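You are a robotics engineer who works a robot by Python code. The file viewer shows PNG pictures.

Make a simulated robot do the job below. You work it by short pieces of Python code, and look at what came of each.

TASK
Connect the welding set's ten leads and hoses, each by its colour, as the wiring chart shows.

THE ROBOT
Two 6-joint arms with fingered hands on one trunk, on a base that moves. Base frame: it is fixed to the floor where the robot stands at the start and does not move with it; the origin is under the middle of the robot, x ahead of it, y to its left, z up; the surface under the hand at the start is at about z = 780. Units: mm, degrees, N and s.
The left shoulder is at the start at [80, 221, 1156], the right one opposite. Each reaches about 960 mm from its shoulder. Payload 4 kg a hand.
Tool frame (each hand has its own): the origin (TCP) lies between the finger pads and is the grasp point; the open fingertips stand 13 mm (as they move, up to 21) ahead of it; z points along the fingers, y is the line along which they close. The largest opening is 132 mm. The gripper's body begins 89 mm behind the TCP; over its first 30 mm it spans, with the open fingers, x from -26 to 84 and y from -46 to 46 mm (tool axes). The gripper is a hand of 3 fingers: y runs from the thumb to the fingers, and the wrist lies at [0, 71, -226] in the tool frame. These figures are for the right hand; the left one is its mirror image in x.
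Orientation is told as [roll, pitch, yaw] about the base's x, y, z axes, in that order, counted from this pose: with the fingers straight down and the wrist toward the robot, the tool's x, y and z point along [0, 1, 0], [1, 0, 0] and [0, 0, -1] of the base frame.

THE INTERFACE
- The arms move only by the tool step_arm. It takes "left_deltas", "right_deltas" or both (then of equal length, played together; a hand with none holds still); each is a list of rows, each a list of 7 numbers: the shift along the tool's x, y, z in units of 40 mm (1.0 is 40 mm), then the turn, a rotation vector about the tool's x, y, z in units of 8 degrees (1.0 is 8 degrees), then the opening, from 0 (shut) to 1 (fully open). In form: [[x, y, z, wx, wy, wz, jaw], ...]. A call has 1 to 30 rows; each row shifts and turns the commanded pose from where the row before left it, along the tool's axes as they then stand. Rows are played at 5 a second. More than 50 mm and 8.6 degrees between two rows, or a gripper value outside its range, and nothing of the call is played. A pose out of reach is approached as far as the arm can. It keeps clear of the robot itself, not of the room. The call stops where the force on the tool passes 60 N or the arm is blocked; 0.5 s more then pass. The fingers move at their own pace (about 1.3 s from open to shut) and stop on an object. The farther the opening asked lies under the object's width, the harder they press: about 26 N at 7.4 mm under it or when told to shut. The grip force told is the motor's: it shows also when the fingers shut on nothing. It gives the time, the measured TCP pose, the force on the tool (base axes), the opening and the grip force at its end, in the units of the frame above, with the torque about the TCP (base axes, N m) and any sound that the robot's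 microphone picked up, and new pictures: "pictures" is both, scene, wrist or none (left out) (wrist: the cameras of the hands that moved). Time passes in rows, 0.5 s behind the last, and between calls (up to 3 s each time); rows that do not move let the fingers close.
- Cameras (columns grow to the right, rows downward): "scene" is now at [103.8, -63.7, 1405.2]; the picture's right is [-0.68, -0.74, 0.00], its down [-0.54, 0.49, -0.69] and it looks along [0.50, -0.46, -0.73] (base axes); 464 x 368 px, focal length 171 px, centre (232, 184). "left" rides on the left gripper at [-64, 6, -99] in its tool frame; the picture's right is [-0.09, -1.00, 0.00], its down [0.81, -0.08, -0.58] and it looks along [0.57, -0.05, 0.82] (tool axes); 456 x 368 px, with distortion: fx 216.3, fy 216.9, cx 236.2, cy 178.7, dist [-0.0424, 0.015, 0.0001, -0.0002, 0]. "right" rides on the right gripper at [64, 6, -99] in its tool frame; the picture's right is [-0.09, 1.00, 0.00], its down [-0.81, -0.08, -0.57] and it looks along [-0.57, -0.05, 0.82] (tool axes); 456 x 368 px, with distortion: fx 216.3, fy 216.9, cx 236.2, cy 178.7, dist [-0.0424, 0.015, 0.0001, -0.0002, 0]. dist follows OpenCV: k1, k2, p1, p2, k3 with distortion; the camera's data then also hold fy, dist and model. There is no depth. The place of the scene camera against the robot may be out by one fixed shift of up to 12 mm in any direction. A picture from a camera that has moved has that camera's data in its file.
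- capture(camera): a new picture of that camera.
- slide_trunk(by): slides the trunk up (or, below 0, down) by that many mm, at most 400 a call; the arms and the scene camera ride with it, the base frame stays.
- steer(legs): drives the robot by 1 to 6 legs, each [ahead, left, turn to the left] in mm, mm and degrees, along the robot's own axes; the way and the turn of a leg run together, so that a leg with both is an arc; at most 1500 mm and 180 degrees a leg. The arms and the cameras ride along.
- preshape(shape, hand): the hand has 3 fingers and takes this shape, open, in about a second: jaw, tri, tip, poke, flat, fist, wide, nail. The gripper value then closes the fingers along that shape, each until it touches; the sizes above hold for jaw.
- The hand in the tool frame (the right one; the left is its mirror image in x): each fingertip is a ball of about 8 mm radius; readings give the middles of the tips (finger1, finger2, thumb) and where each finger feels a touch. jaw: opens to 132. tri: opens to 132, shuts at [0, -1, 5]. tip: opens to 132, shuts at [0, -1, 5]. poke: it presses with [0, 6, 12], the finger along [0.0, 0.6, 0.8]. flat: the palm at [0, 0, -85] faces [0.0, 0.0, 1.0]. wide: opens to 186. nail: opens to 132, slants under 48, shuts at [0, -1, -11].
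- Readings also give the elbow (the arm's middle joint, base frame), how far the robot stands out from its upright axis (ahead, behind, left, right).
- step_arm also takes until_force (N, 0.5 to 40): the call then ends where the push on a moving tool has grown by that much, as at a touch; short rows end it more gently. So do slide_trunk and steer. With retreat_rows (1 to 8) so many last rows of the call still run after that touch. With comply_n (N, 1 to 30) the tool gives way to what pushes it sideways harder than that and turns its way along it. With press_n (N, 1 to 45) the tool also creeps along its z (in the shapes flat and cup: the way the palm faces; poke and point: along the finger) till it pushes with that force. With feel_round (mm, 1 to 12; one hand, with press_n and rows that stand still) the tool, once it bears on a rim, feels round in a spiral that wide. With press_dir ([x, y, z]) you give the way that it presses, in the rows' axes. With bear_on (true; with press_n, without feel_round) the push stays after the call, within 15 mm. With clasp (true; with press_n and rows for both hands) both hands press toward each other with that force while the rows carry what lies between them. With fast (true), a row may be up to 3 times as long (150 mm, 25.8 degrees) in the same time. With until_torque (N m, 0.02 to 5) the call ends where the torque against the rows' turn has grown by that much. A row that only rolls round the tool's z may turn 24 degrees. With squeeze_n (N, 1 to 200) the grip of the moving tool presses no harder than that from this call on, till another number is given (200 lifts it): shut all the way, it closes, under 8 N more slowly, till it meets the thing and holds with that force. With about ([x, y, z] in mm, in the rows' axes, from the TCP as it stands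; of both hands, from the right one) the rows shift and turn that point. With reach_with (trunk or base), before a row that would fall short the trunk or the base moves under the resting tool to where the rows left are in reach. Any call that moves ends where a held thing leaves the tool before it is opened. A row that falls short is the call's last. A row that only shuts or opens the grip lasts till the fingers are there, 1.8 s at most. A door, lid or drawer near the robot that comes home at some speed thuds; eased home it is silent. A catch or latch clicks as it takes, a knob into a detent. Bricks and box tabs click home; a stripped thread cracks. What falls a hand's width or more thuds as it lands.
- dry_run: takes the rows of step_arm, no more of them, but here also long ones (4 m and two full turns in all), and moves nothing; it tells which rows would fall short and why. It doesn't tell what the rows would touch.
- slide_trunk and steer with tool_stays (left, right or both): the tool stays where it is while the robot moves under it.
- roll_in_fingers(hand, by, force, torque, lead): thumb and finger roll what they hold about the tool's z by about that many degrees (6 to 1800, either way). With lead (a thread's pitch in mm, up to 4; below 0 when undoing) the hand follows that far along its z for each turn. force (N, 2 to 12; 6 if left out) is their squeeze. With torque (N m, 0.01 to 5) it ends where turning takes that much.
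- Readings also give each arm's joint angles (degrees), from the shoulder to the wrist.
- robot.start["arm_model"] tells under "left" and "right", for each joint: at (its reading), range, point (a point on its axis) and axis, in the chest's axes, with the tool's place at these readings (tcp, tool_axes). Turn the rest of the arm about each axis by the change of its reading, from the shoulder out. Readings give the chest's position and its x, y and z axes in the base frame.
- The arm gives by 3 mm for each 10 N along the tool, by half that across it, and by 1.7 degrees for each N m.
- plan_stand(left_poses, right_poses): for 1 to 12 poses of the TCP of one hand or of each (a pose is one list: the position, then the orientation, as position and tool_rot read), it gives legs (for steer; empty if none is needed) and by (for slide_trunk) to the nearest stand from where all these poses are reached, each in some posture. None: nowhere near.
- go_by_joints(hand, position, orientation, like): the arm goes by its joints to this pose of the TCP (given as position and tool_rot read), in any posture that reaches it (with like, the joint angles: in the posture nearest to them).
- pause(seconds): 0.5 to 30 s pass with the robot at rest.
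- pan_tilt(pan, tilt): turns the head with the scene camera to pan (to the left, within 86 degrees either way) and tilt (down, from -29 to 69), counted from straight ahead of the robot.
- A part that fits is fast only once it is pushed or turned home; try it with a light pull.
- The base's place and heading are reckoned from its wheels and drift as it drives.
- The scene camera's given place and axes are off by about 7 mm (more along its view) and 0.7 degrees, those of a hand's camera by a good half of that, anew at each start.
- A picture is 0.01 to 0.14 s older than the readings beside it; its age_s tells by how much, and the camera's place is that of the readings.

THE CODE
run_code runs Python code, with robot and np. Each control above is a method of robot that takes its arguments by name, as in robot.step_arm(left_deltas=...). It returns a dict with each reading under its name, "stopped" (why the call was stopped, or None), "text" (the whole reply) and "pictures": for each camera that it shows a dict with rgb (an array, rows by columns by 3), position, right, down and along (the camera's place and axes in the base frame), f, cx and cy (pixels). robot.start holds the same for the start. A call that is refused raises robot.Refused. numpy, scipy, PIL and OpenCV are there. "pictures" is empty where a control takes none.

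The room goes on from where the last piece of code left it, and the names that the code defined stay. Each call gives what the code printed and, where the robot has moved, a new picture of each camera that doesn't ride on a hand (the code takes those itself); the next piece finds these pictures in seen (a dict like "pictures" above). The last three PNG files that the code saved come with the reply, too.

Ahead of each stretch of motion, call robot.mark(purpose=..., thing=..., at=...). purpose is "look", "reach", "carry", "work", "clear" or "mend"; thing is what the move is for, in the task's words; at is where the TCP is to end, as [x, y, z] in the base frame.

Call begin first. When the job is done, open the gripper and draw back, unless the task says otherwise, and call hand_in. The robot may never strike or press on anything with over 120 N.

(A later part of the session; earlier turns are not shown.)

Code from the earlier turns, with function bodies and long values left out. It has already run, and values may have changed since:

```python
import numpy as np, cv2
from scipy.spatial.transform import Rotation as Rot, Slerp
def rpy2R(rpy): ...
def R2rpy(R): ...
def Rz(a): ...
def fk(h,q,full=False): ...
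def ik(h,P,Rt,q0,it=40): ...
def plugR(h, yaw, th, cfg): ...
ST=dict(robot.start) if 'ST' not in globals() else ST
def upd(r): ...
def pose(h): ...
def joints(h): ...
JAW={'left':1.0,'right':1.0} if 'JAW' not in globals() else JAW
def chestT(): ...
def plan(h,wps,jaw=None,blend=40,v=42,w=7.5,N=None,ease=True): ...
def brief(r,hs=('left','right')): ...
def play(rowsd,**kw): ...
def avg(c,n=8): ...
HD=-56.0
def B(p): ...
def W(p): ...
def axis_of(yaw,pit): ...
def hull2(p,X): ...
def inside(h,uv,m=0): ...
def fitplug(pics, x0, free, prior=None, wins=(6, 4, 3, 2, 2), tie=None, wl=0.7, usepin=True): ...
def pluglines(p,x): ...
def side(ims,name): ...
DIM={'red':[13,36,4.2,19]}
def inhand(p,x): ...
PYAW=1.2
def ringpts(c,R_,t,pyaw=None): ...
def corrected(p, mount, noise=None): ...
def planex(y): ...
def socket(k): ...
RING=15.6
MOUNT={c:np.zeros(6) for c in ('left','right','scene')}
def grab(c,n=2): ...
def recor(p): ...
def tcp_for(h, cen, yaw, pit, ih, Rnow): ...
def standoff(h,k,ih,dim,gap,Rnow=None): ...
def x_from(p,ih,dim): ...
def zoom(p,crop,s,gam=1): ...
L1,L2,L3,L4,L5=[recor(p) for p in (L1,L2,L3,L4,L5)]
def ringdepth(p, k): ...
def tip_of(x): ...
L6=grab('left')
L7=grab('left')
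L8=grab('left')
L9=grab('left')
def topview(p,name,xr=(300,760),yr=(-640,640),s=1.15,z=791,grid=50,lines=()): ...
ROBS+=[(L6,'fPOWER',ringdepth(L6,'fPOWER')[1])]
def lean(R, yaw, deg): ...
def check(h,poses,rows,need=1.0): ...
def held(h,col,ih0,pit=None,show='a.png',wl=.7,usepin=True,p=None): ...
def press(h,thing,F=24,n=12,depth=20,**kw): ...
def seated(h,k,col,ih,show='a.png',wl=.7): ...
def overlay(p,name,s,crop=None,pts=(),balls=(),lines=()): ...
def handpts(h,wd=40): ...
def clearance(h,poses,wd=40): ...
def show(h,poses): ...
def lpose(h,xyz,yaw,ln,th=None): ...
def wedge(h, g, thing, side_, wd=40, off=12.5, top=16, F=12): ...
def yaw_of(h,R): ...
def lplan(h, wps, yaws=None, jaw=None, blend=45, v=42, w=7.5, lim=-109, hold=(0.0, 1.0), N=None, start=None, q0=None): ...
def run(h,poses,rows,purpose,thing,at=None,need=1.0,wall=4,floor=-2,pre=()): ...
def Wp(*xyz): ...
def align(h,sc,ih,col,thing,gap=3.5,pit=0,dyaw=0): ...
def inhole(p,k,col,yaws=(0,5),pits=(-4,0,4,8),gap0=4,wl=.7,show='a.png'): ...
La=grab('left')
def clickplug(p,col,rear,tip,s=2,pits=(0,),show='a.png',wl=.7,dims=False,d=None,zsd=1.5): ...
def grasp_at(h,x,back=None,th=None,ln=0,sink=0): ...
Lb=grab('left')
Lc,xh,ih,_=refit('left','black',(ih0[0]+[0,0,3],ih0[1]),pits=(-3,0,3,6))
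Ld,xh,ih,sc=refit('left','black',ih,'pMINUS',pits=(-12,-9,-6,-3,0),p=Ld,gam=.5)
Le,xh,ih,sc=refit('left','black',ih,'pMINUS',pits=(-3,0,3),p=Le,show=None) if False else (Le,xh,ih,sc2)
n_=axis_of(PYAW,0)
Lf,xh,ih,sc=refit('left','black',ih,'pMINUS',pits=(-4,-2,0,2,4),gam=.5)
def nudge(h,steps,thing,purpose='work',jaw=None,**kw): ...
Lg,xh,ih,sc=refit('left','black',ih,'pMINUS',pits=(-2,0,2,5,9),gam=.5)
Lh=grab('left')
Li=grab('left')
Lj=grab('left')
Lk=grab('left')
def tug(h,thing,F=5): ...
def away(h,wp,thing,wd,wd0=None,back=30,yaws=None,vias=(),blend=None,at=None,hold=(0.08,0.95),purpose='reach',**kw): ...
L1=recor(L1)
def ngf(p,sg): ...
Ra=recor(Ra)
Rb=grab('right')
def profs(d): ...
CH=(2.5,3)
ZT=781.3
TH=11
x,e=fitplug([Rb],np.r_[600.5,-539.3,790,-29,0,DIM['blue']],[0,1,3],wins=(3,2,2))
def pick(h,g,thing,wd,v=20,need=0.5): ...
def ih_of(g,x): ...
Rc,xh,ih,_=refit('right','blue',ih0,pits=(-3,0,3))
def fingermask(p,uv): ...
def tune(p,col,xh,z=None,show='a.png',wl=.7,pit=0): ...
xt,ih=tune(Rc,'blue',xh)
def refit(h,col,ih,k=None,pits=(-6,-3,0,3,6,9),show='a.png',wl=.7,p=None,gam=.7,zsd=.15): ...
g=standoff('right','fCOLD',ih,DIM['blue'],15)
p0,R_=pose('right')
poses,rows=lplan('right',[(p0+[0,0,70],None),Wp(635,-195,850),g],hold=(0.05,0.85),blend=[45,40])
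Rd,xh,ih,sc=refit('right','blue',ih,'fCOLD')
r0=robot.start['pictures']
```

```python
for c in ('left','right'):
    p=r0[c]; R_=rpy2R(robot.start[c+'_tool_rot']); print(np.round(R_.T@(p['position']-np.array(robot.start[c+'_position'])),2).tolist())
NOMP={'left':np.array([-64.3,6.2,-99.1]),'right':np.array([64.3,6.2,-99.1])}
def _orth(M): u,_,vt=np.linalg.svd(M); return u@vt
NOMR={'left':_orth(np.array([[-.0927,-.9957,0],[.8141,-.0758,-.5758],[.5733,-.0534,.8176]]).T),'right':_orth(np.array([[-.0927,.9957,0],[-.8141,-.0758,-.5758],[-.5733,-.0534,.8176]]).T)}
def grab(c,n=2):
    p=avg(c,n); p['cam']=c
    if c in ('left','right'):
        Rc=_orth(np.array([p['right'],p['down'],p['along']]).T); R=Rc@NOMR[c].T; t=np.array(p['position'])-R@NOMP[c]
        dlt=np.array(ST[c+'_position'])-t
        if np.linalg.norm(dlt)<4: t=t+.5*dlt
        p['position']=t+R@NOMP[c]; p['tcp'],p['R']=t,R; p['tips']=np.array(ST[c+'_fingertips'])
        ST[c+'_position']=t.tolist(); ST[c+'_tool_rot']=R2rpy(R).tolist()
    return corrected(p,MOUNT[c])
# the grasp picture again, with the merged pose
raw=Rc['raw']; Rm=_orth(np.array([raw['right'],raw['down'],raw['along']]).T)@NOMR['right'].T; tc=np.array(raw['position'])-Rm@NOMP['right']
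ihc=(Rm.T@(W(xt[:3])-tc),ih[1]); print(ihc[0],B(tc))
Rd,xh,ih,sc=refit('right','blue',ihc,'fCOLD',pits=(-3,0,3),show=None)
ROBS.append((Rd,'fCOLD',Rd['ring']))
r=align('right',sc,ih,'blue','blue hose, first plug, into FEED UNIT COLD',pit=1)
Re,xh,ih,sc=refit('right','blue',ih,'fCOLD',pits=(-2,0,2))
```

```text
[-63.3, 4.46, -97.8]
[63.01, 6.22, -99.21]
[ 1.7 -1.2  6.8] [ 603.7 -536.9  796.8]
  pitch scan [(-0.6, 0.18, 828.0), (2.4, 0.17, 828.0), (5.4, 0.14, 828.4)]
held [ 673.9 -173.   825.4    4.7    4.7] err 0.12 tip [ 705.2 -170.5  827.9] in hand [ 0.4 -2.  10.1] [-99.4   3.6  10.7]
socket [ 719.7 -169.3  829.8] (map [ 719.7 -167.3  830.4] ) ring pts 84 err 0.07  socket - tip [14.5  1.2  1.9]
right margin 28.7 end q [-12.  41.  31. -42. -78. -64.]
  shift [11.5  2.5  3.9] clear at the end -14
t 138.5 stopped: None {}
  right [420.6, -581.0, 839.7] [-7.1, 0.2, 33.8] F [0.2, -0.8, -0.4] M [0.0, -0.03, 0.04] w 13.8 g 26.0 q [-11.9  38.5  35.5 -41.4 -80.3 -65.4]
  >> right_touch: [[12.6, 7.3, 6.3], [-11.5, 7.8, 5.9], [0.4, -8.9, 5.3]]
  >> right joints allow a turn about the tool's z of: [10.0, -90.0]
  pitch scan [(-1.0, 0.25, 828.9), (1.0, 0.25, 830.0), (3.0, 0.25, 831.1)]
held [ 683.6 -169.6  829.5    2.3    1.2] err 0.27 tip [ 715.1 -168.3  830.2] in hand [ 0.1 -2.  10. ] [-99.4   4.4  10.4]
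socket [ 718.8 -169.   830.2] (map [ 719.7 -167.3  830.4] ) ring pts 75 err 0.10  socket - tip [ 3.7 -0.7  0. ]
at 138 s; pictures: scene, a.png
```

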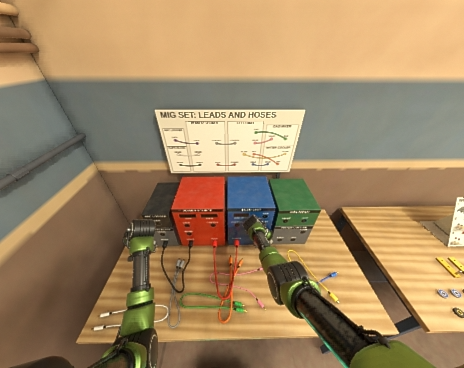

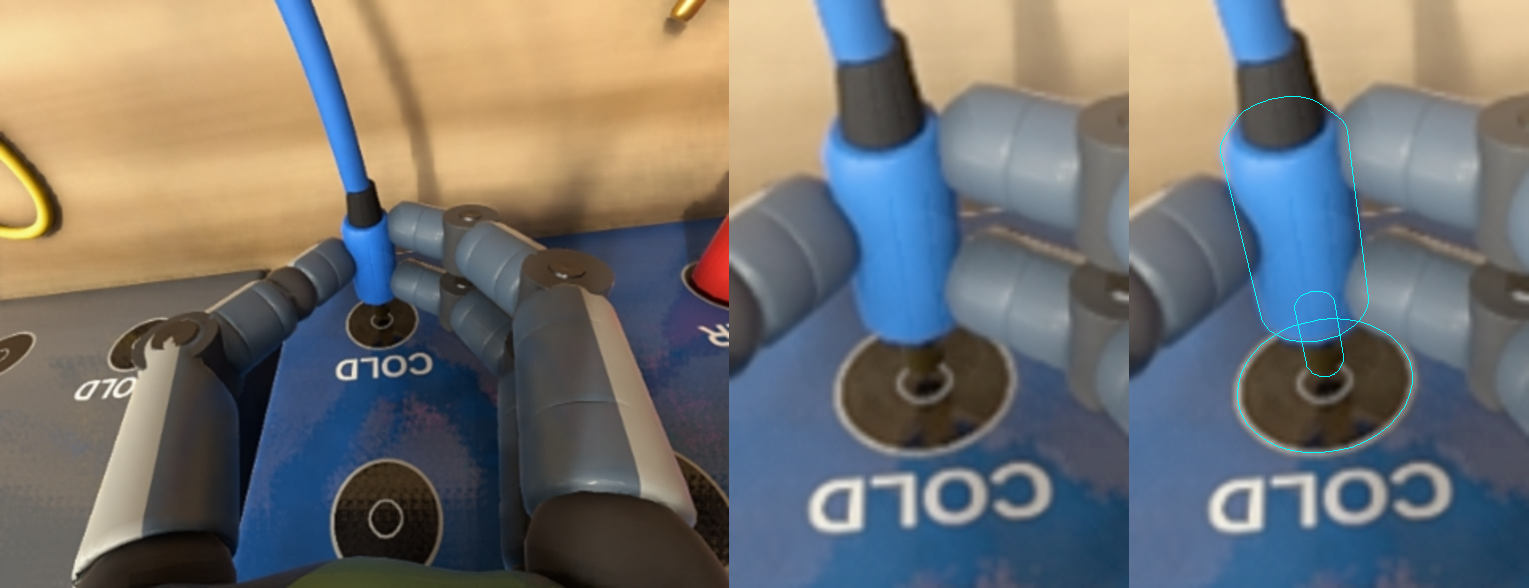

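```python
def refit(h,col,ih,k=None,pits=(-6,-3,0,3,6,9),show='a.png',wl=.7,p=None,gam=.7,zt=None):
    p=p or grab(h); d=DIM[col]; zt=ih[0][2] if zt is None else zt; x00=x_from(p,(np.r_[ih[0][:2],zt],ih[1]),d); out=[]
    zb=Rz(-HD)@p['R'][:,2]; c0=B(p['tcp'])
    def tie(x): x[2]=c0[2]+(zt-zb[:2]@(x[:2]-c0[:2]))/zb[2]       # the plug's middle keeps its depth between the fingers
    for dp in pits:
        x0=x00.copy(); x0[4]+=dp
        x_,e=fitplug([p],x0,[0,1,3],wins=(5,3,2),wl=wl,tie=tie); out.append((e,x_))
    print('  pitch scan',[(round(float(x_[4]),1),round(e,2),round(float(tip_of(x_)[2]),1)) for e,x_ in out])
    e,x=min(out,key=lambda t:t[0]); x,e=fitplug([p],x,[0,1,3,4],wins=(2,2),prior={4:1.0},wl=wl,tie=tie); ih=inhand(p,x)
    print('held',x[:5],'err %.2f'%e,'tip',tip_of(x),'in hand',ih[0],ih[1]*100); sc=None; L=pluglines(p,x)
    if k:
        sc,f=ringdepth(p,k); print('socket',sc,'(map',socket(k),') ring pts',f['n'],'err %.2f'%f['err'],' socket - tip',sc-tip_of(x)); L=L+[ringpts(sc,RING,np.linspace(0,6.3,40))]
        p['ring']=f
    q=dict(p); q['rgb']=(255*(p['rgb']/255.)**gam).astype(np.uint8)
    if show: side([overlay(p,None,1.6),overlay(q,None,4,(190,105,290,252)),overlay(q,None,4,(190,105,290,252),lines=L)],show)
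    return p,x,ih,sc
def wristgap(h,p,R):
    c,C=chestT(); q,ok=ik(h,C.T@(p-c),C.T@R,joints(h)); _,_,pts,axs=fk(h,q,True)
    wv=B(C@pts[4]+c); a=abs((C@axs[4])@axis_of(PYAW,0)); return planex(wv[1])-wv[0]-(32*np.sqrt(1-a*a)+50*a),wv[2]
for zt in (6,7,8): refit('right','blue',ihc,'fCOLD',p=Rd,zt=zt,show=None,pits=(-3,0,3,6))
Re,xh,ih,sc=refit('right','blue',ihc,'fCOLD',p=Re,zt=7.2,pits=(-3,0,3,6))
print(wristgap('right',pose('right')[0]+18*n_,pose('right')[1]))
```

```text
pitch scan [(-0.6, 0.19, 828.7), (2.4, 0.26, 830.2), (5.4, 0.29, 831.7), (8.4, 0.52, 833.7)]
held [ 671.1 -172.6  829.     3.7   -0.3] err 0.22 tip [ 702.6 -170.5  828.8] in hand [ 2.4 -1.4  6. ] [-98.1   1.9  19.3]
socket [ 719.7 -169.3  829.8] (map [ 719.7 -167.3  830.4] ) ring pts 84 err 0.07  socket - tip [17.1  1.3  1. ]
  pitch scan [(-0.6, 0.18, 827.8), (2.4, 0.18, 829.4), (5.4, 0.25, 830.9), (8.4, 0.6, 832.8)]
held [ 671.7 -172.7  828.1    4.     1.5] err 0.21 tip [ 703.2 -170.5  828.9] in hand [ 2.  -1.6  7. ] [-98.6   2.6  16.2]
socket [ 719.7 -169.3  829.8] (map [ 719.7 -167.3  830.4] ) ring pts 84 err 0.07  socket - tip [16.5  1.2  0.9]
  pitch scan [(-0.6, 0.2, 827.0), (2.4, 0.18, 828.5), (5.4, 0.27, 830.1), (8.4, 0.35, 831.6)]
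held [ 672.4 -172.8  827.2    4.2    2.3] err 0.16 tip [ 703.8 -170.5  828.5] in hand [ 1.5 -1.7  8. ] [-98.9   2.9  14.7]
socket [ 719.7 -169.3  829.8] (map [ 719.7 -167.3  830.4] ) ring pts 84 err 0.07  socket - tip [15.8  1.3  1.3]
  pitch scan [(-4.2, 0.22, 829.9), (-1.2, 0.23, 831.5), (1.8, 0.39, 833.1), (4.8, 0.85, 834.8)]
held [ 681.7 -169.1  832.1    1.5   -1.8] err 0.24 tip [ 713.2 -168.3  831.1] in hand [ 1.7 -1.6  7.2] [-98.7   3.   15.6]
socket [ 718.8 -169.   830.2] (map [ 719.7 -167.3  830.4] ) ring pts 75 err 0.10  socket - tip [ 5.6 -0.7 -0.9]
(np.float64(-2.5742777131796686), np.float64(1065.0915481155425))
at 138 s; pictures: a.png
```

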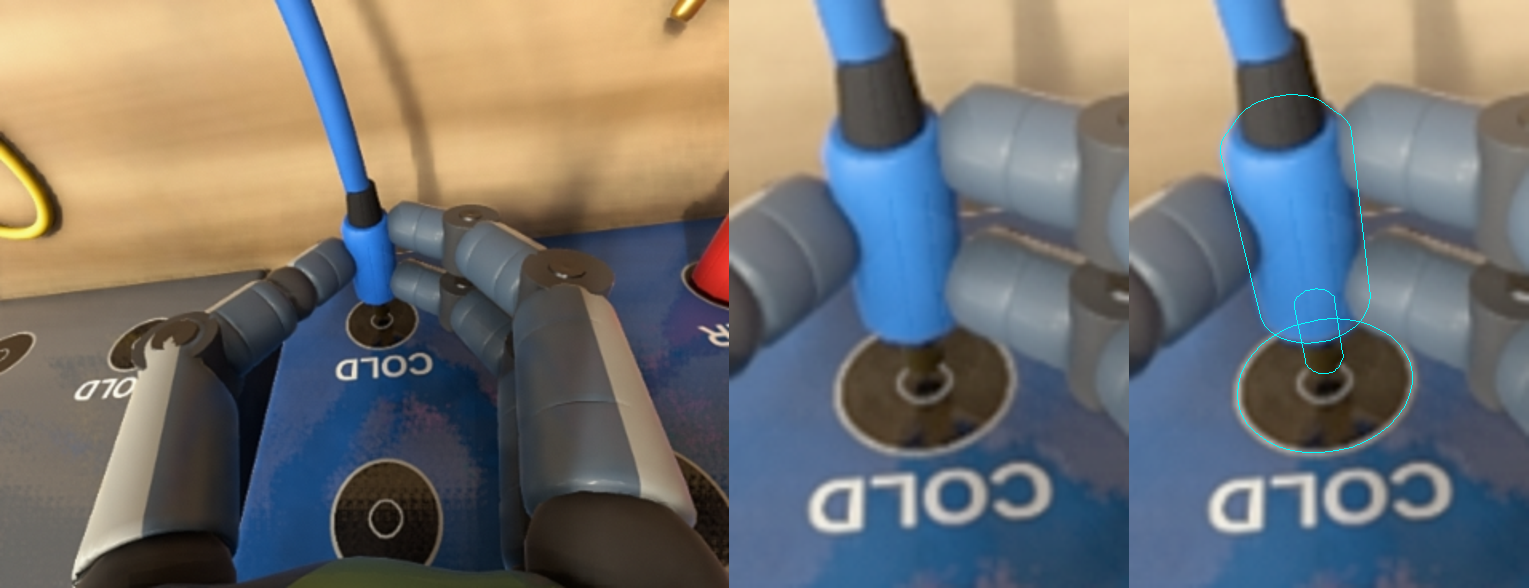

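```python
def align(h,sc,ih,col,thing,gap=3.0,pit=None,dyaw=0):
    d=DIM[col]; n=axis_of(PYAW,0)
    for pt in ([0,1,2,3,4,5] if pit is None else [pit]):
        a=axis_of(PYAW+dyaw,pt); g=tcp_for(h,W(sc)-n*gap-a*(d[1]/2+d[3]),PYAW+dyaw,pt,ih,pose(h)[1])
        pe=g[0]+(gap+d[3]+2)*n; wg,wz=wristgap(h,pe,g[1]); th=np.degrees(np.arcsin(g[1][:,2]@n))
        if (wg>8 or wz>1165) and th>7: break
    poses,rows=plan(h,[g],v=12,w=3.5); check(h,poses,rows,0.3); print('  shift',B(g[0])-B(pose(h)[0]),'pitch left %d, hand tilt %.1f, wrist gap %.0f'%(pt,th,wg))
    robot.mark(purpose='carry',thing=thing,at=(g[0]+(gap+d[3])*n).round().tolist())
    return play({h:rows})
r=align('right',sc,ih,'blue','blue hose, first plug, into FEED UNIT COLD',gap=2.5)
r=press('right','blue hose, first plug, pressed home in FEED UNIT COLD',F=24,n=10,depth=17)
def seated(h,k,col,show='a.png',gap0=1,wl=.7):
    p=grab(h)
    try:
        sc,f=ringdepth(p,k); d=DIM[col]
        def tie(x):
            a=Rz(-HD)@axis_of(x[3],x[4]); x[:3]=sc-a*(x[0]+d[1]/2)
        out=[fitplug([p],np.r_[g0,0,0,PYAW,0,d],[0,3],tie=tie,wins=(4,3,2,2),usepin=False,wl=wl) for g0 in (0,3,6,12)]
        x,e=min(out,key=lambda t:t[1]); print('  gap to panel %.1f yaw %.1f err %.2f'%(sc[0]-x[0]-d[1]/2,x[3]-PYAW,e),'socket',sc,'in hand',inhand(p,x)[0])
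    except Exception as ex: print('  no fit',ex)
    side([overlay(p,None,2),zoom(p,(180,105,300,252),5,.7)],show); return p
Rf=seated('right','fCOLD','blue')
```

```text
right margin 32.9 end q [-12.  35.  40. -43. -78. -63.]
  shift [ 2.5 -1.1 -3.5] pitch left 3, hand tilt 12.0, wrist gap 12
t 139.5 stopped: None {}
  right [420.4, -583.0, 836.4] [-11.9, 0.3, 34.3] F [-0.8, -0.7, 0.0] M [-0.04, 0.01, 0.06] w 13.8 g 25.9 q [-12.2  34.2  42.1 -42.7 -78.6 -63.8]
  >> right_touch: [[11.2, 7.5, 5.6], [-10.3, 7.9, 5.6], [0.7, -9.5, 5.1]]
  >> right joints allow a turn about the tool's z of: [30.0, -90.0]
t 141.7 stopped: None {}
  right [422.2, -585.2, 833.3] [-11.1, 0.3, 34.3] F [-14.0, 20.3, 4.2] M [0.07, 0.06, 0.06] w 14.0 g 26.2 q [-11.9  37.7  35.2 -42.8 -76.6 -62.4]
  >> left_mean force: [-0.01, 0.09, 0.19]
  >> right_mean force: [-11.72, 16.09, 2.7]
  >> right_touch: [[11.6, 8.4, 5.1], [-11.4, 8.1, 6.2], [0.4, -8.4, 5.5]]
  >> right joints allow a turn about the tool's z of: [10.0, -90.0]
  went [ 2.8  0.3 -3.1] F [-24.7  -0.3   4.2]
  gap to panel 19.2 yaw -1.6 err 0.28 socket [ 719.4 -169.7  830.1] in hand [ 5.2 -1.1  3. ]
at 142 s; pictures: scene, a.png
```

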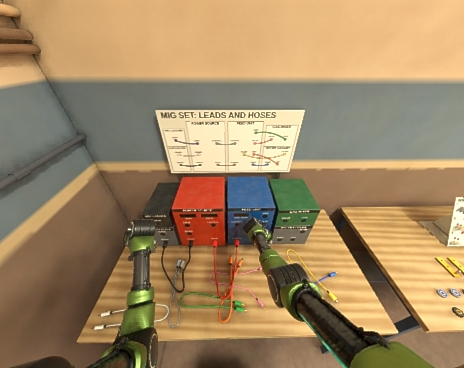

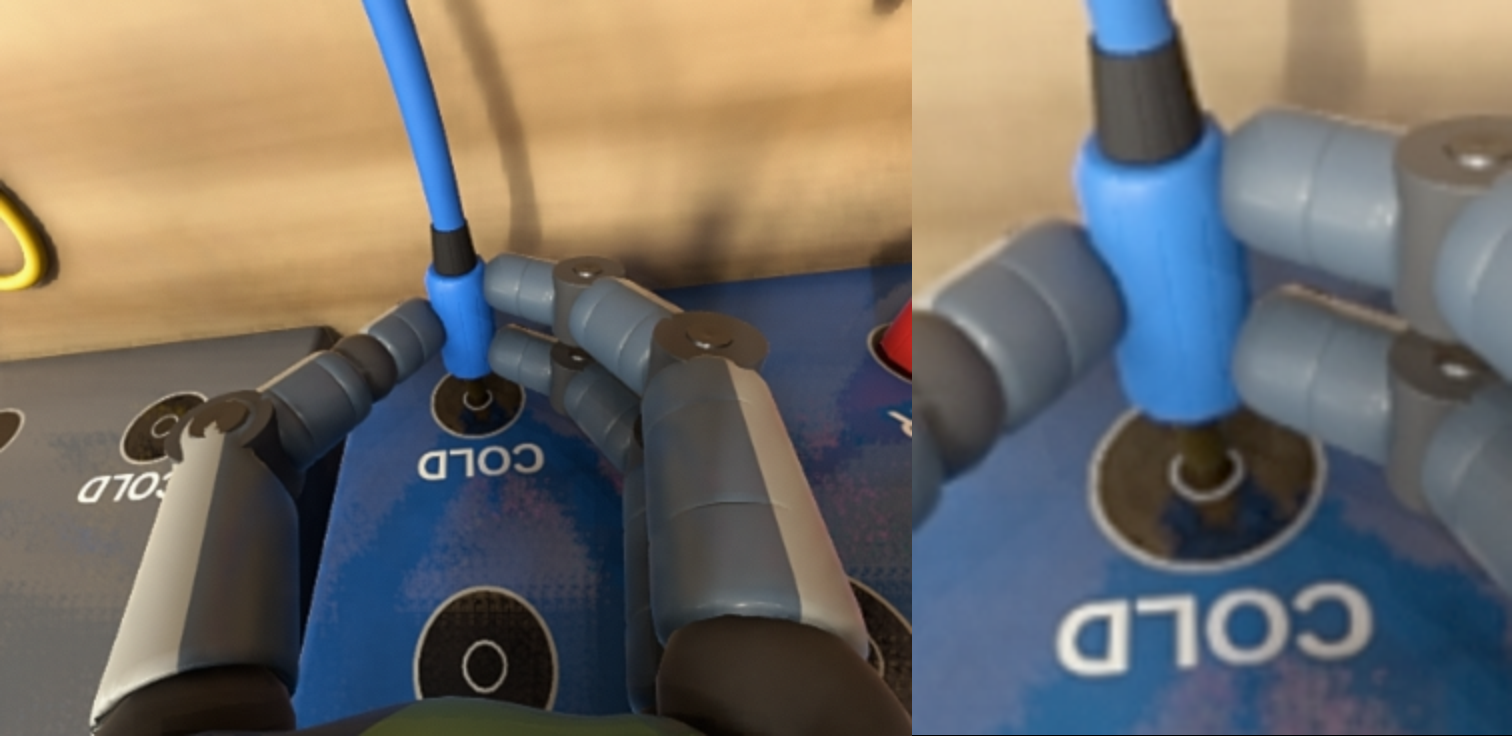

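```python
Rf,xh,ih2,sc=refit('right','blue',ih,'fCOLD',p=Rf,zt=7.2,pits=(-6,-3,0,3))
side([zoom(p,(222,170,256,215),14,.5) for p in (Rd,Re,Rf)],'b.png')
```

```text
pitch scan [(-4.0, 0.95, 824.0), (-1.0, 0.39, 825.8), (2.0, 0.4, 827.6), (5.0, 0.19, 829.1)]
held [ 685.9 -170.8  826.3    2.9    6.6] err 0.27 tip [ 717.1 -169.2  830. ] in hand [ 3.3 -1.8  7.2] [-99.6   4.3   7.7]
socket [ 719.4 -169.7  830.1] (map [ 719.7 -167.3  830.4] ) ring pts 65 err 0.11  socket - tip [ 2.3 -0.5  0.1]
at 142 s; pictures: a.png, b.png
```

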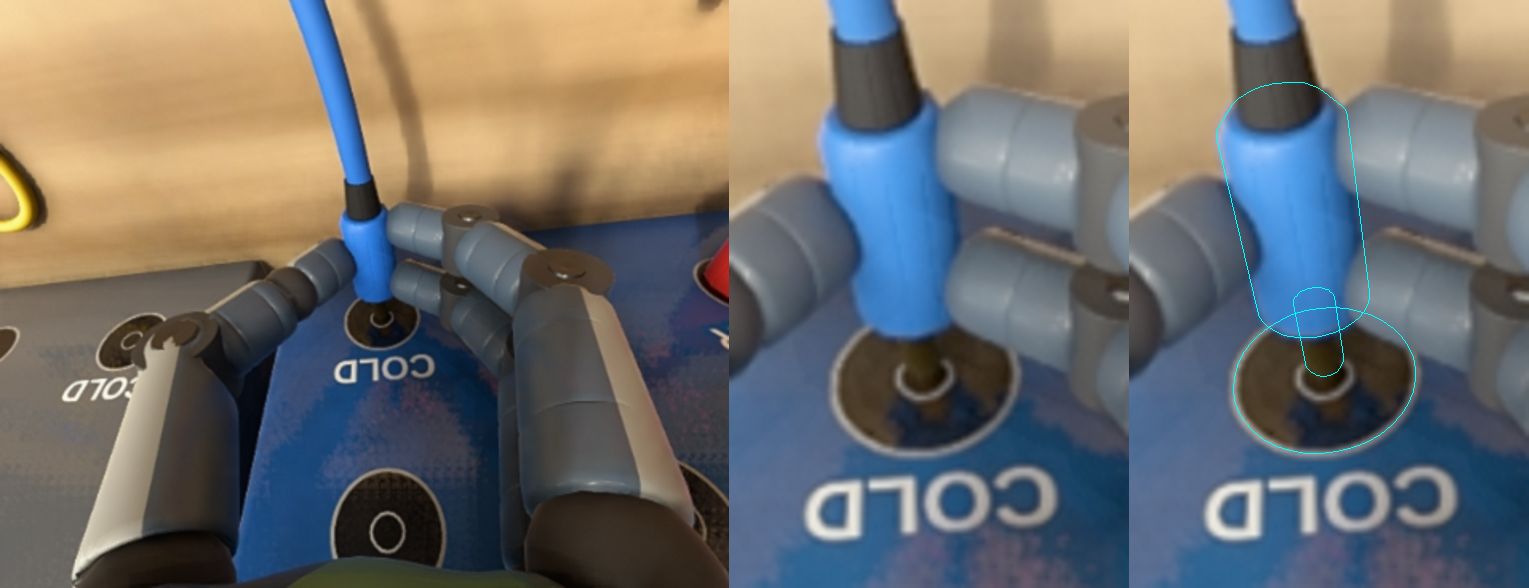

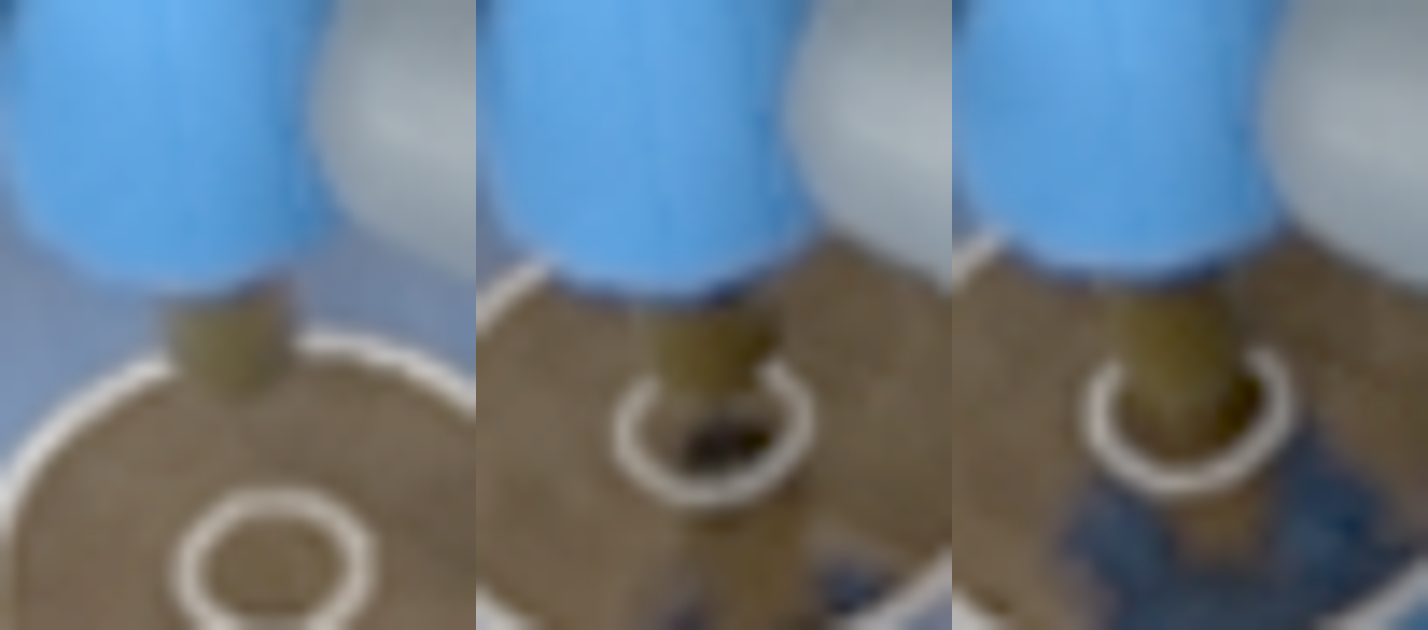

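```python
def profs(d):
    r,L,rp,lp=d
    body=[(-L/2,r-CH[0]),(-L/2+CH[1],r),(L/2-.4,r),(L/2,r-.4)]
    pin=[(L/2,rp)]+[(L/2+lp-rp+rp*np.sin(a),max(rp*np.cos(a),.01)) for a in np.radians([0,22,45,68,90])]
    return body,pin,[(-L/2,min(6.3,r*.62)),(-L/2-45,min(6,r*.55))]
for p,z in ((Ra,790),(Rb,790),(Rc,790)):
    x_,e=fitplug([p],np.r_[(x if p is not Rc else xt)[:2],z,-29,0,DIM['blue']],[0,1,3,5,6,7,8],wins=(4,3,2,2)); print(np.round(x_,2).tolist(),round(e,2))
x_,e=fitplug([recor(L2)],np.r_[615,398,793.6,25,0,DIM['red']],[0,1,3,5,6,7,8],wins=(4,3,2,2)); print('red',np.round(x_,2).tolist())
DIM['blue']=[8.9,34.3,3.3,15.8]
for zt in (6,7.2,8.5,10):
    print(zt); refit('right','blue',ih2,'fCOLD',p=Rf,zt=zt,pits=(-3,0,3),show=None)
```

```text
[599.5, -540.68, 790.0, -28.91, 0.0, 8.76, 34.74, 3.22, 15.66] 0.11
[600.44, -539.22, 790.0, -28.97, 0.0, 8.67, 34.73, 3.47, 15.58] 0.18
[602.75, -537.71, 790.0, -29.33, 0.0, 8.95, 33.59, 3.28, 15.72] 0.12
red [614.83, 397.75, 793.6, 25.15, 0.0, 12.78, 34.95, 4.23, 19.69]
6
  pitch scan [(3.6, 0.22, 829.5), (6.6, 0.47, 831.2), (9.6, 0.56, 833.0)]
held [ 685.  -170.6  827.4    2.6    4.9] err 0.30 tip [ 717.8 -169.1  830.2] in hand [ 3.9 -1.6  6. ] [-99.4   3.9  10.6]
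socket [ 719.4 -169.7  830.1] (map [ 719.7 -167.3  830.4] ) ring pts 65 err 0.11  socket - tip [ 1.6 -0.7 -0.1]
7.2
  pitch scan [(3.6, 0.22, 828.4), (6.6, 0.3, 830.1), (9.6, 0.49, 831.8)]
held [ 685.8 -170.8  826.3    3.1    7.1] err 0.26 tip [ 718.5 -169.   830.4] in hand [ 3.3 -1.8  7.2] [-99.7   4.6   6.8]
socket [ 719.4 -169.7  830.1] (map [ 719.7 -167.3  830.4] ) ring pts 65 err 0.11  socket - tip [ 0.9 -0.7 -0.3]
8.5
  pitch scan [(3.6, 0.31, 827.3), (6.6, 0.24, 829.0), (9.6, 0.36, 830.7)]
held [ 686.7 -170.9  825.2    4.3   12.3] err 0.32 tip [ 718.8 -168.5  832.2] in hand [ 2.7 -2.   8.5] [-99.8   6.6  -2.4]
socket [ 719.4 -169.7  830.1] (map [ 719.7 -167.3  830.4] ) ring pts 65 err 0.11  socket - tip [ 0.7 -1.2 -2.1]
10
  pitch scan [(3.6, 0.27, 826.1), (6.6, 0.2, 827.7), (9.6, 0.28, 829.4)]
held [ 687.7 -171.2  823.8    4.5   13.7] err 0.22 tip [ 719.7 -168.6  831.7] in hand [ 1.9 -2.2 10. ] [-99.6   6.9  -4.8]
socket [ 719.4 -169.7  830.1] (map [ 719.7 -167.3  830.4] ) ring pts 65 err 0.11  socket - tip [-0.2 -1.1 -1.6]
at 142 s; pictures: none, as the robot has not moved
```

```python
r=nudge('right',[[-8,-.3,0],[-5,-.2,0.5],[-3,0,.5],[0,0,0]],'blue hose, first plug: ease off the rim of COLD',purpose='mend')
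Rg,xh,ih,sc=refit('right','blue',ih2,'fCOLD',zt=7.8,pits=(-6,-4,-2,0))
side([zoom(p,(222,170,256,215),14,.5) for p in (Re,Rf,Rg)],'b.png')
```

```text
t 143.0 stopped: None {}
  right [418.6, -579.7, 835.0] [-11.9, 0.1, 34.4] F [-0.3, -0.9, 0.6] M [0.0, -0.02, 0.06] w 13.2 g 19.3 q [-12.2  33.4  43.3 -42.7 -78.8 -64. ]
  >> right_touch: [[11.4, 8.2, 4.8], [-11.0, 7.5, 8.1], [0.2, -8.5, 5.0]]
  >> right joints allow a turn about the tool's z of: [30.0, -90.0]
  went [-7.7  0.5  1. ] F [ 0.6 -0.8  0.6] M [ 1.7 -1.1  6. ]
  pitch scan [(1.6, 0.32, 828.3), (3.6, 0.46, 829.4), (5.6, 0.38, 830.5), (7.6, 0.48, 831.5)]
held [ 679.3 -170.   827.3    2.8    2.1] err 0.30 tip [ 712.2 -168.4  828.5] in hand [ 3.5 -1.4  7.8] [-98.4   4.3  17.2]
socket [ 718.5 -169.5  830.2] (map [ 719.7 -167.3  830.4] ) ring pts 79 err 0.09  socket - tip [ 6.3 -1.1  1.7]
at 144 s; pictures: scene, a.png, b.png
```

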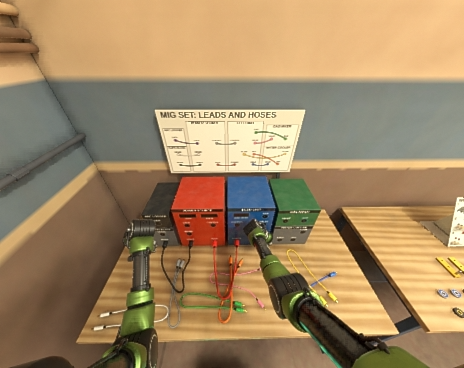

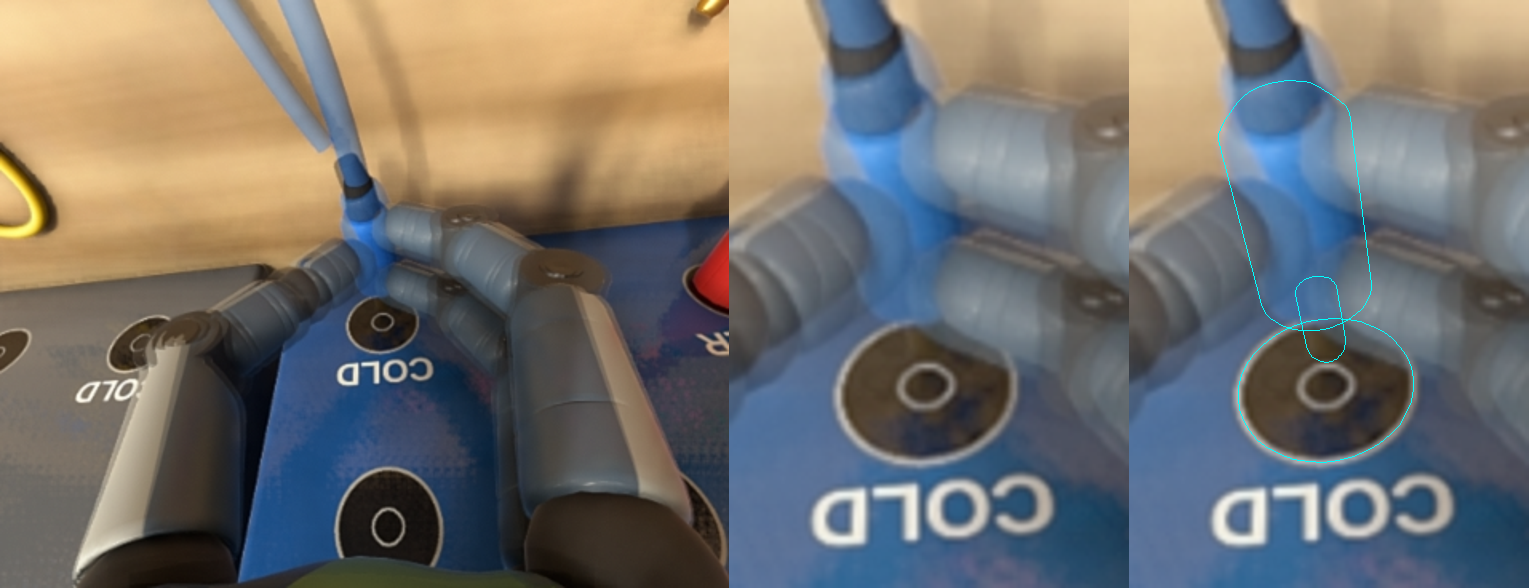

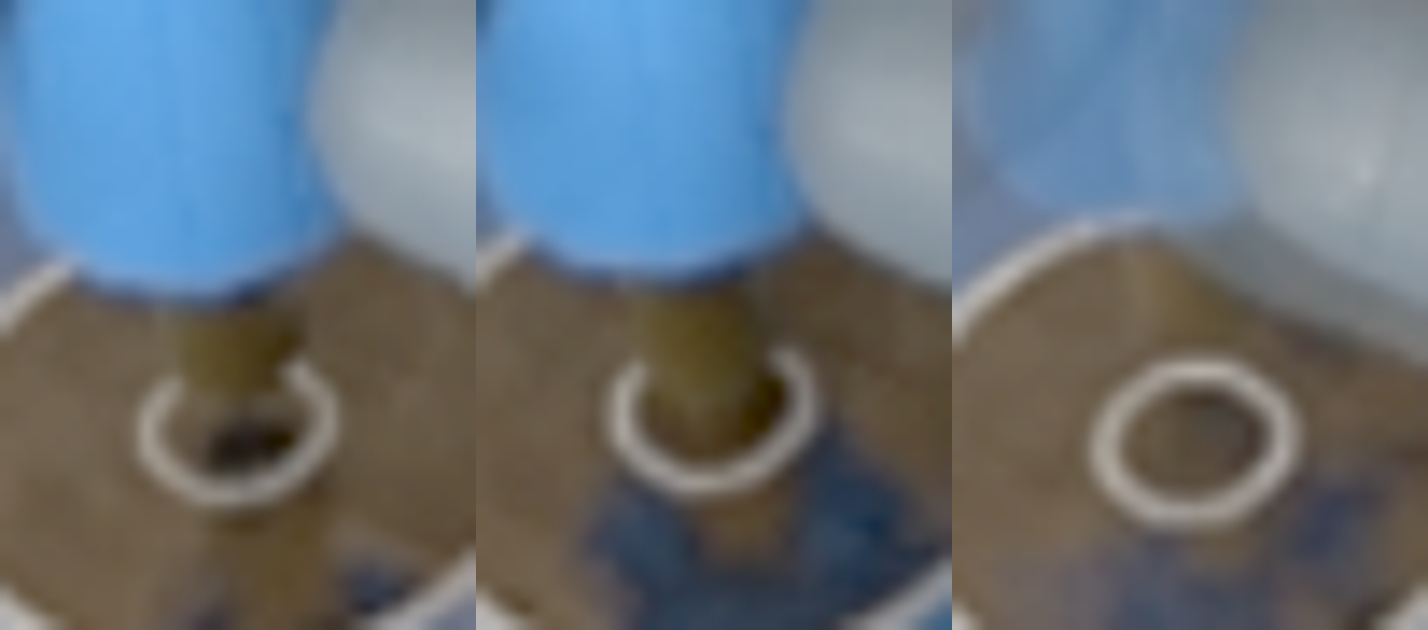

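```python
Rh=grab('right',1); overlay(Rh,'a.png',2.5); S10=grab('scene',2); topview(S10,'b.png')
```

```text
at 144 s; pictures: a.png, b.png
```

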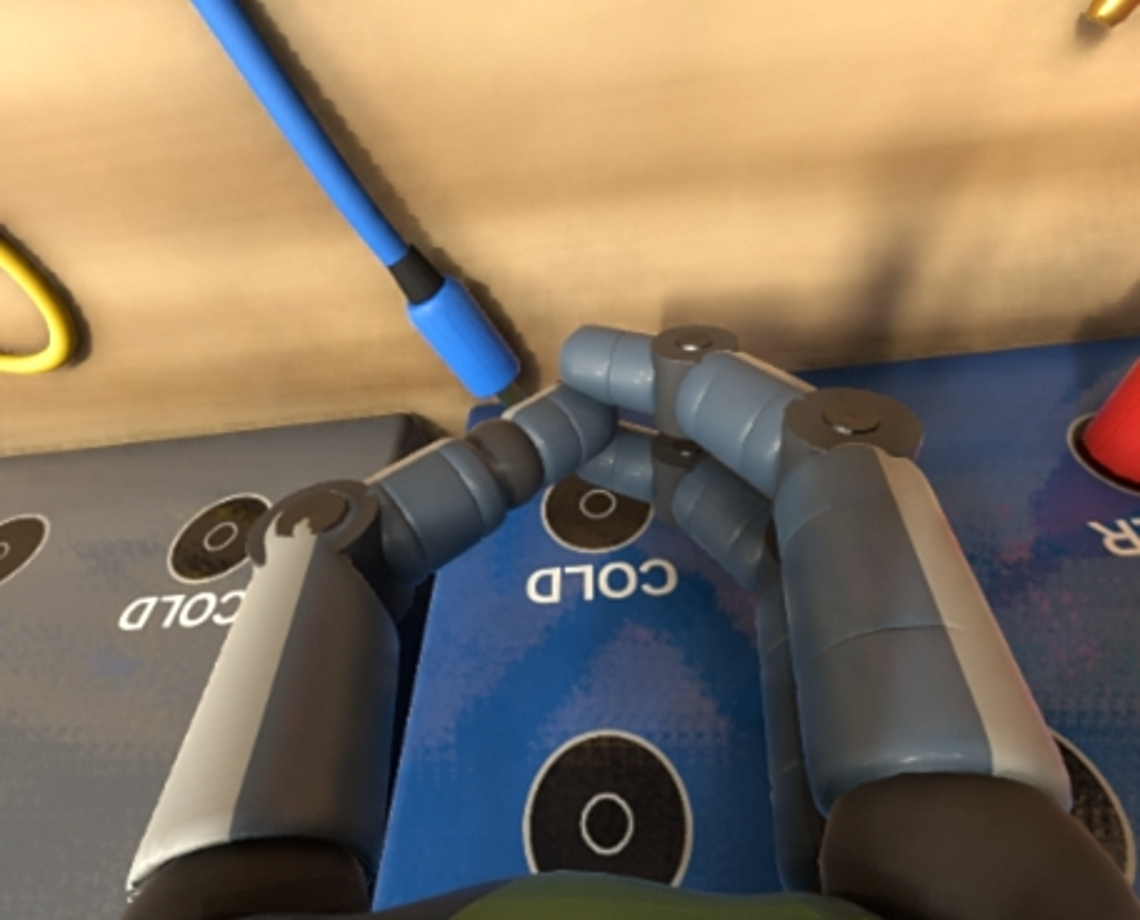

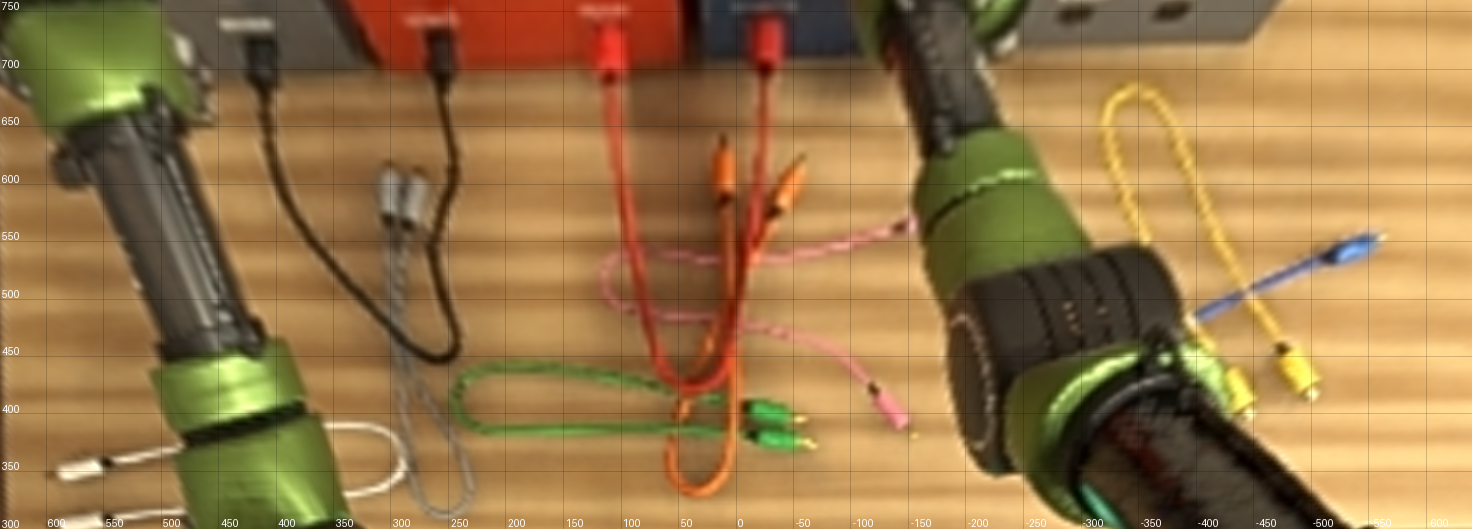

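```python
DIM['blue']=[8.8,34.5,3.3,15.7]; DIM['orange']=list(DIM['blue']); DIM['red'][3]=DIM['black'][3]=19.2
x=clickplug(Rh,'blue',(425,290),(515,405),s=2.5,show=None)
g=grasp_at('right',x,back=2.5,th=10); print(B(g[0]),clearance('right',[g],30),wristgap('right',*g))
robot.mark(purpose='mend',thing='blue hose, first plug (slipped out): pick it up again',at=g[0].round().tolist())
r=upd(robot.preshape(shape='nail',hand='right')); brief(r,('right',)); print(r['right_fingertips']); JAW['right']=1.0
pre=(g[0]+[0,0,42]-n_*12,plugR('right',HD+8,10,'A'))
poses,rows=plan('right',[pre],jaw=30/132,N=7); check('right',poses,rows); print(clearance('right',poses,90)[:,0])
r=play({'right':rows}); print(r['right_fingertips'])
Ri=grab('right',1); overlay(Ri,'a.png',3,balls=[(Ri['tcp']+Ri['R']@t,8) for t in Ri['tips']],lines=pluglines(Ri,x))
```

```text
blue [ 687.6 -205.8  790.7   21.     0.     8.8   34.5    3.3   15.7] err 0.19 click length 47.7
[ 685.3 -206.7  797.6] [[9.8 5.  1.3]] (np.float64(50.541127021612084), np.float64(1019.819046290704))
t 144.9 stopped: None {}
  right [418.7, -579.8, 835.4] [-12.0, 0.2, 34.3] F [-0.5, 0.3, 0.1] M [0.04, 0.01, -0.04] w 131.6 g 0.0 q [-12.2  33.4  43.3 -42.7 -78.9 -64. ]
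[[12.0, 67.0, 7.9], [-11.8, 64.5, 8.8], [0.4, -71.1, 6.3]]
right margin 36.9 end q [ -8.  29.  51. -42. -75. -77.]
[17.3 20.5 23.7 26.8 29.5 31.  30.7]
t 146.9 stopped: None {}
  right [384.4, -595.2, 840.0] [-9.7, 0.0, 42.3] F [0.6, 0.3, -0.1] M [0.02, -0.04, 0.01] w 30.7 g 0.0 q [ -7.9  28.8  52.3 -41.5 -75.6 -77.8]
  >> right joints allow a turn about the tool's z of: [50.0, -70.0]
[[11.7, 22.8, -11.3], [-11.5, 22.7, -10.8], [0.4, -23.1, -12.9]]
at 147 s; pictures: scene, a.png
```

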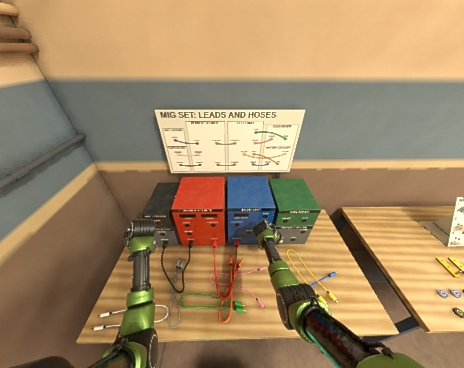

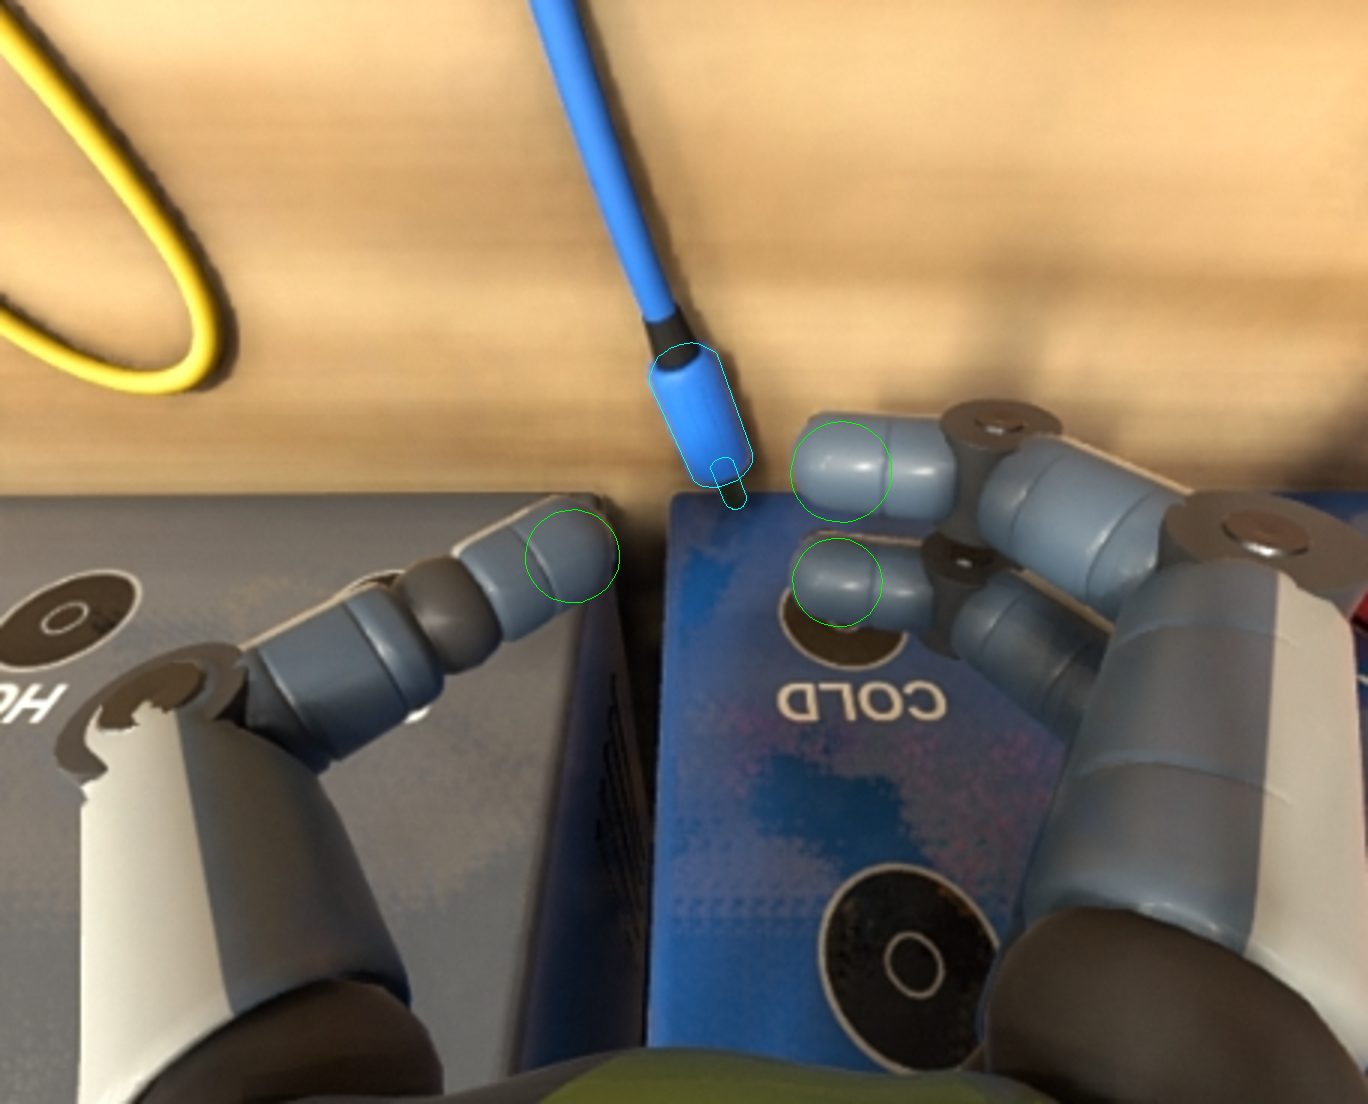

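```python
SHAPE={'left':'jaw','right':'nail'}
def tipsfor(h,r):
    zf,zt=(4.8,3.6) if SHAPE[h]=='jaw' else (-11.1,-12.7); w=r+8; sg=1 if h=='right' else -1
    return np.array([[12*sg,w,zf],[-12*sg,w,zf],[0,-w,zt]])          # rear finger, leading finger, thumb
def grasp_at(h,x,back=2.5,th=None,ln=None,press=.4):
    th=TH if th is None else th; T=tipsfor(h,x[5]); R=plugR(h,x[3]+HD,th+x[4],'A'); a=axis_of(x[3],x[4])
    if ln is None:
        hz=T@R[2]; ln=float(np.clip(np.degrees((hz[2]-hz[0])/(2*x[5]+16)),0,7)) if x[5]<11 else 0
    if ln: R=lean(R,x[3],ln)
    mid=(T[0]+T[1])/4+T[2]/2                                          # middle of the pinch
    p=W(x[:3])-(back-(R@mid)@a)*a-R@mid
    bottom=x[2]-x[5]*.98*np.cos(np.radians(x[4]))-abs(np.sin(np.radians(x[4])))*x[6]/2
    low=(p+T@R.T)[:,2].min()-8.4
    p[2]+=max(0,min(bottom,ZT+1.2)-press-low)
    return p,R
x,e=fitplug([Ri],np.r_[x[:2],790,x[3],0,DIM['blue']],[0,1,3],wins=(4,3,2,2)); print(x,e)
g=grasp_at('right',x,back=0.5,th=10.5); ih0=ih_of(g,x); print(B(g[0]),R2rpy(Rz(-HD)@g[1]),ih0[0],(g[0]+tipsfor('right',8.8)@g[1].T)[:,2]-790,clearance('right',[g],50))
poses,rows=plan('right',[(g[0]+[0,0,20],g[1]),(g[0]+[0,0,3],g[1])],jaw=27/132,v=16,w=5,blend=8); check('right',poses,rows)
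r=play({'right':rows})
r=play({'right':[[0,0,0,0,0,0,27/132]]*3},press_n=3,press_dir=(g[1].T@[0,0,-1.]).tolist()); print(B(r['right_position']),r['right_fingertips'])
Rj=grab('right',1); xj,e=fitplug([Rj],x,[0,1,3],wins=(5,3,2,2)); print(xj,inhand(Rj,xj)[0])
overlay(Rj,'a.png',3,balls=[(Rj['tcp']+Rj['R']@t,8) for t in Rj['tips']],lines=pluglines(Rj,xj))
```

```text
[ 687.4 -206.4  790.    20.9    0.     8.8   34.5    3.3   15.7] 0.1168127306338583
[ 686.5 -205.3  778.8] [-10.5  -6.4 110.9] [ -2.5  -0.1 -11. ] [-0.6  3.7 -0.6] [[  4.9   5.  -18.1]]
right margin 25.1 end q [ -4.  37.  27. -39. -52. -81.]
t 148.6 stopped: None {}
  right [391.6, -606.3, 783.3] [-10.9, -6.4, 54.7] F [0.1, 0.1, -0.6] M [-0.01, 0.0, -0.01] w 27.5 g 0.0 q [ -4.   35.3  31.9 -37.5 -53.8 -82.9]
  >> right joints allow a turn about the tool's z of: [10.0, -50.0]
t 149.6 stopped: None {}
  right [391.5, -607.1, 780.4] [-10.8, -6.3, 54.5] F [-0.5, 0.5, 2.3] M [-0.03, 0.04, -0.03] w 27.5 g 0.0 q [ -4.   36.   30.1 -38.1 -53.  -82. ]
  >> left_mean force: [-0.06, 0.0, 0.24]
  >> right_mean force: [-0.51, 0.05, 1.85]
  >> right_touch: [-, -, [5.3, -20.2, -1.9]]
  >> right joints allow a turn about the tool's z of: [10.0, -50.0]
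[ 687.5 -206.2  780.4] [[12.6, 21.0, -11.1], [-11.5, 22.7, -10.8], [-0.2, -22.3, -12.3]]
[ 687.5 -207.7  790.    20.8    0.     8.8   34.5    3.3   15.7] [-1.2  0.2 -8.8]
at 150 s; pictures: scene, a.png
```

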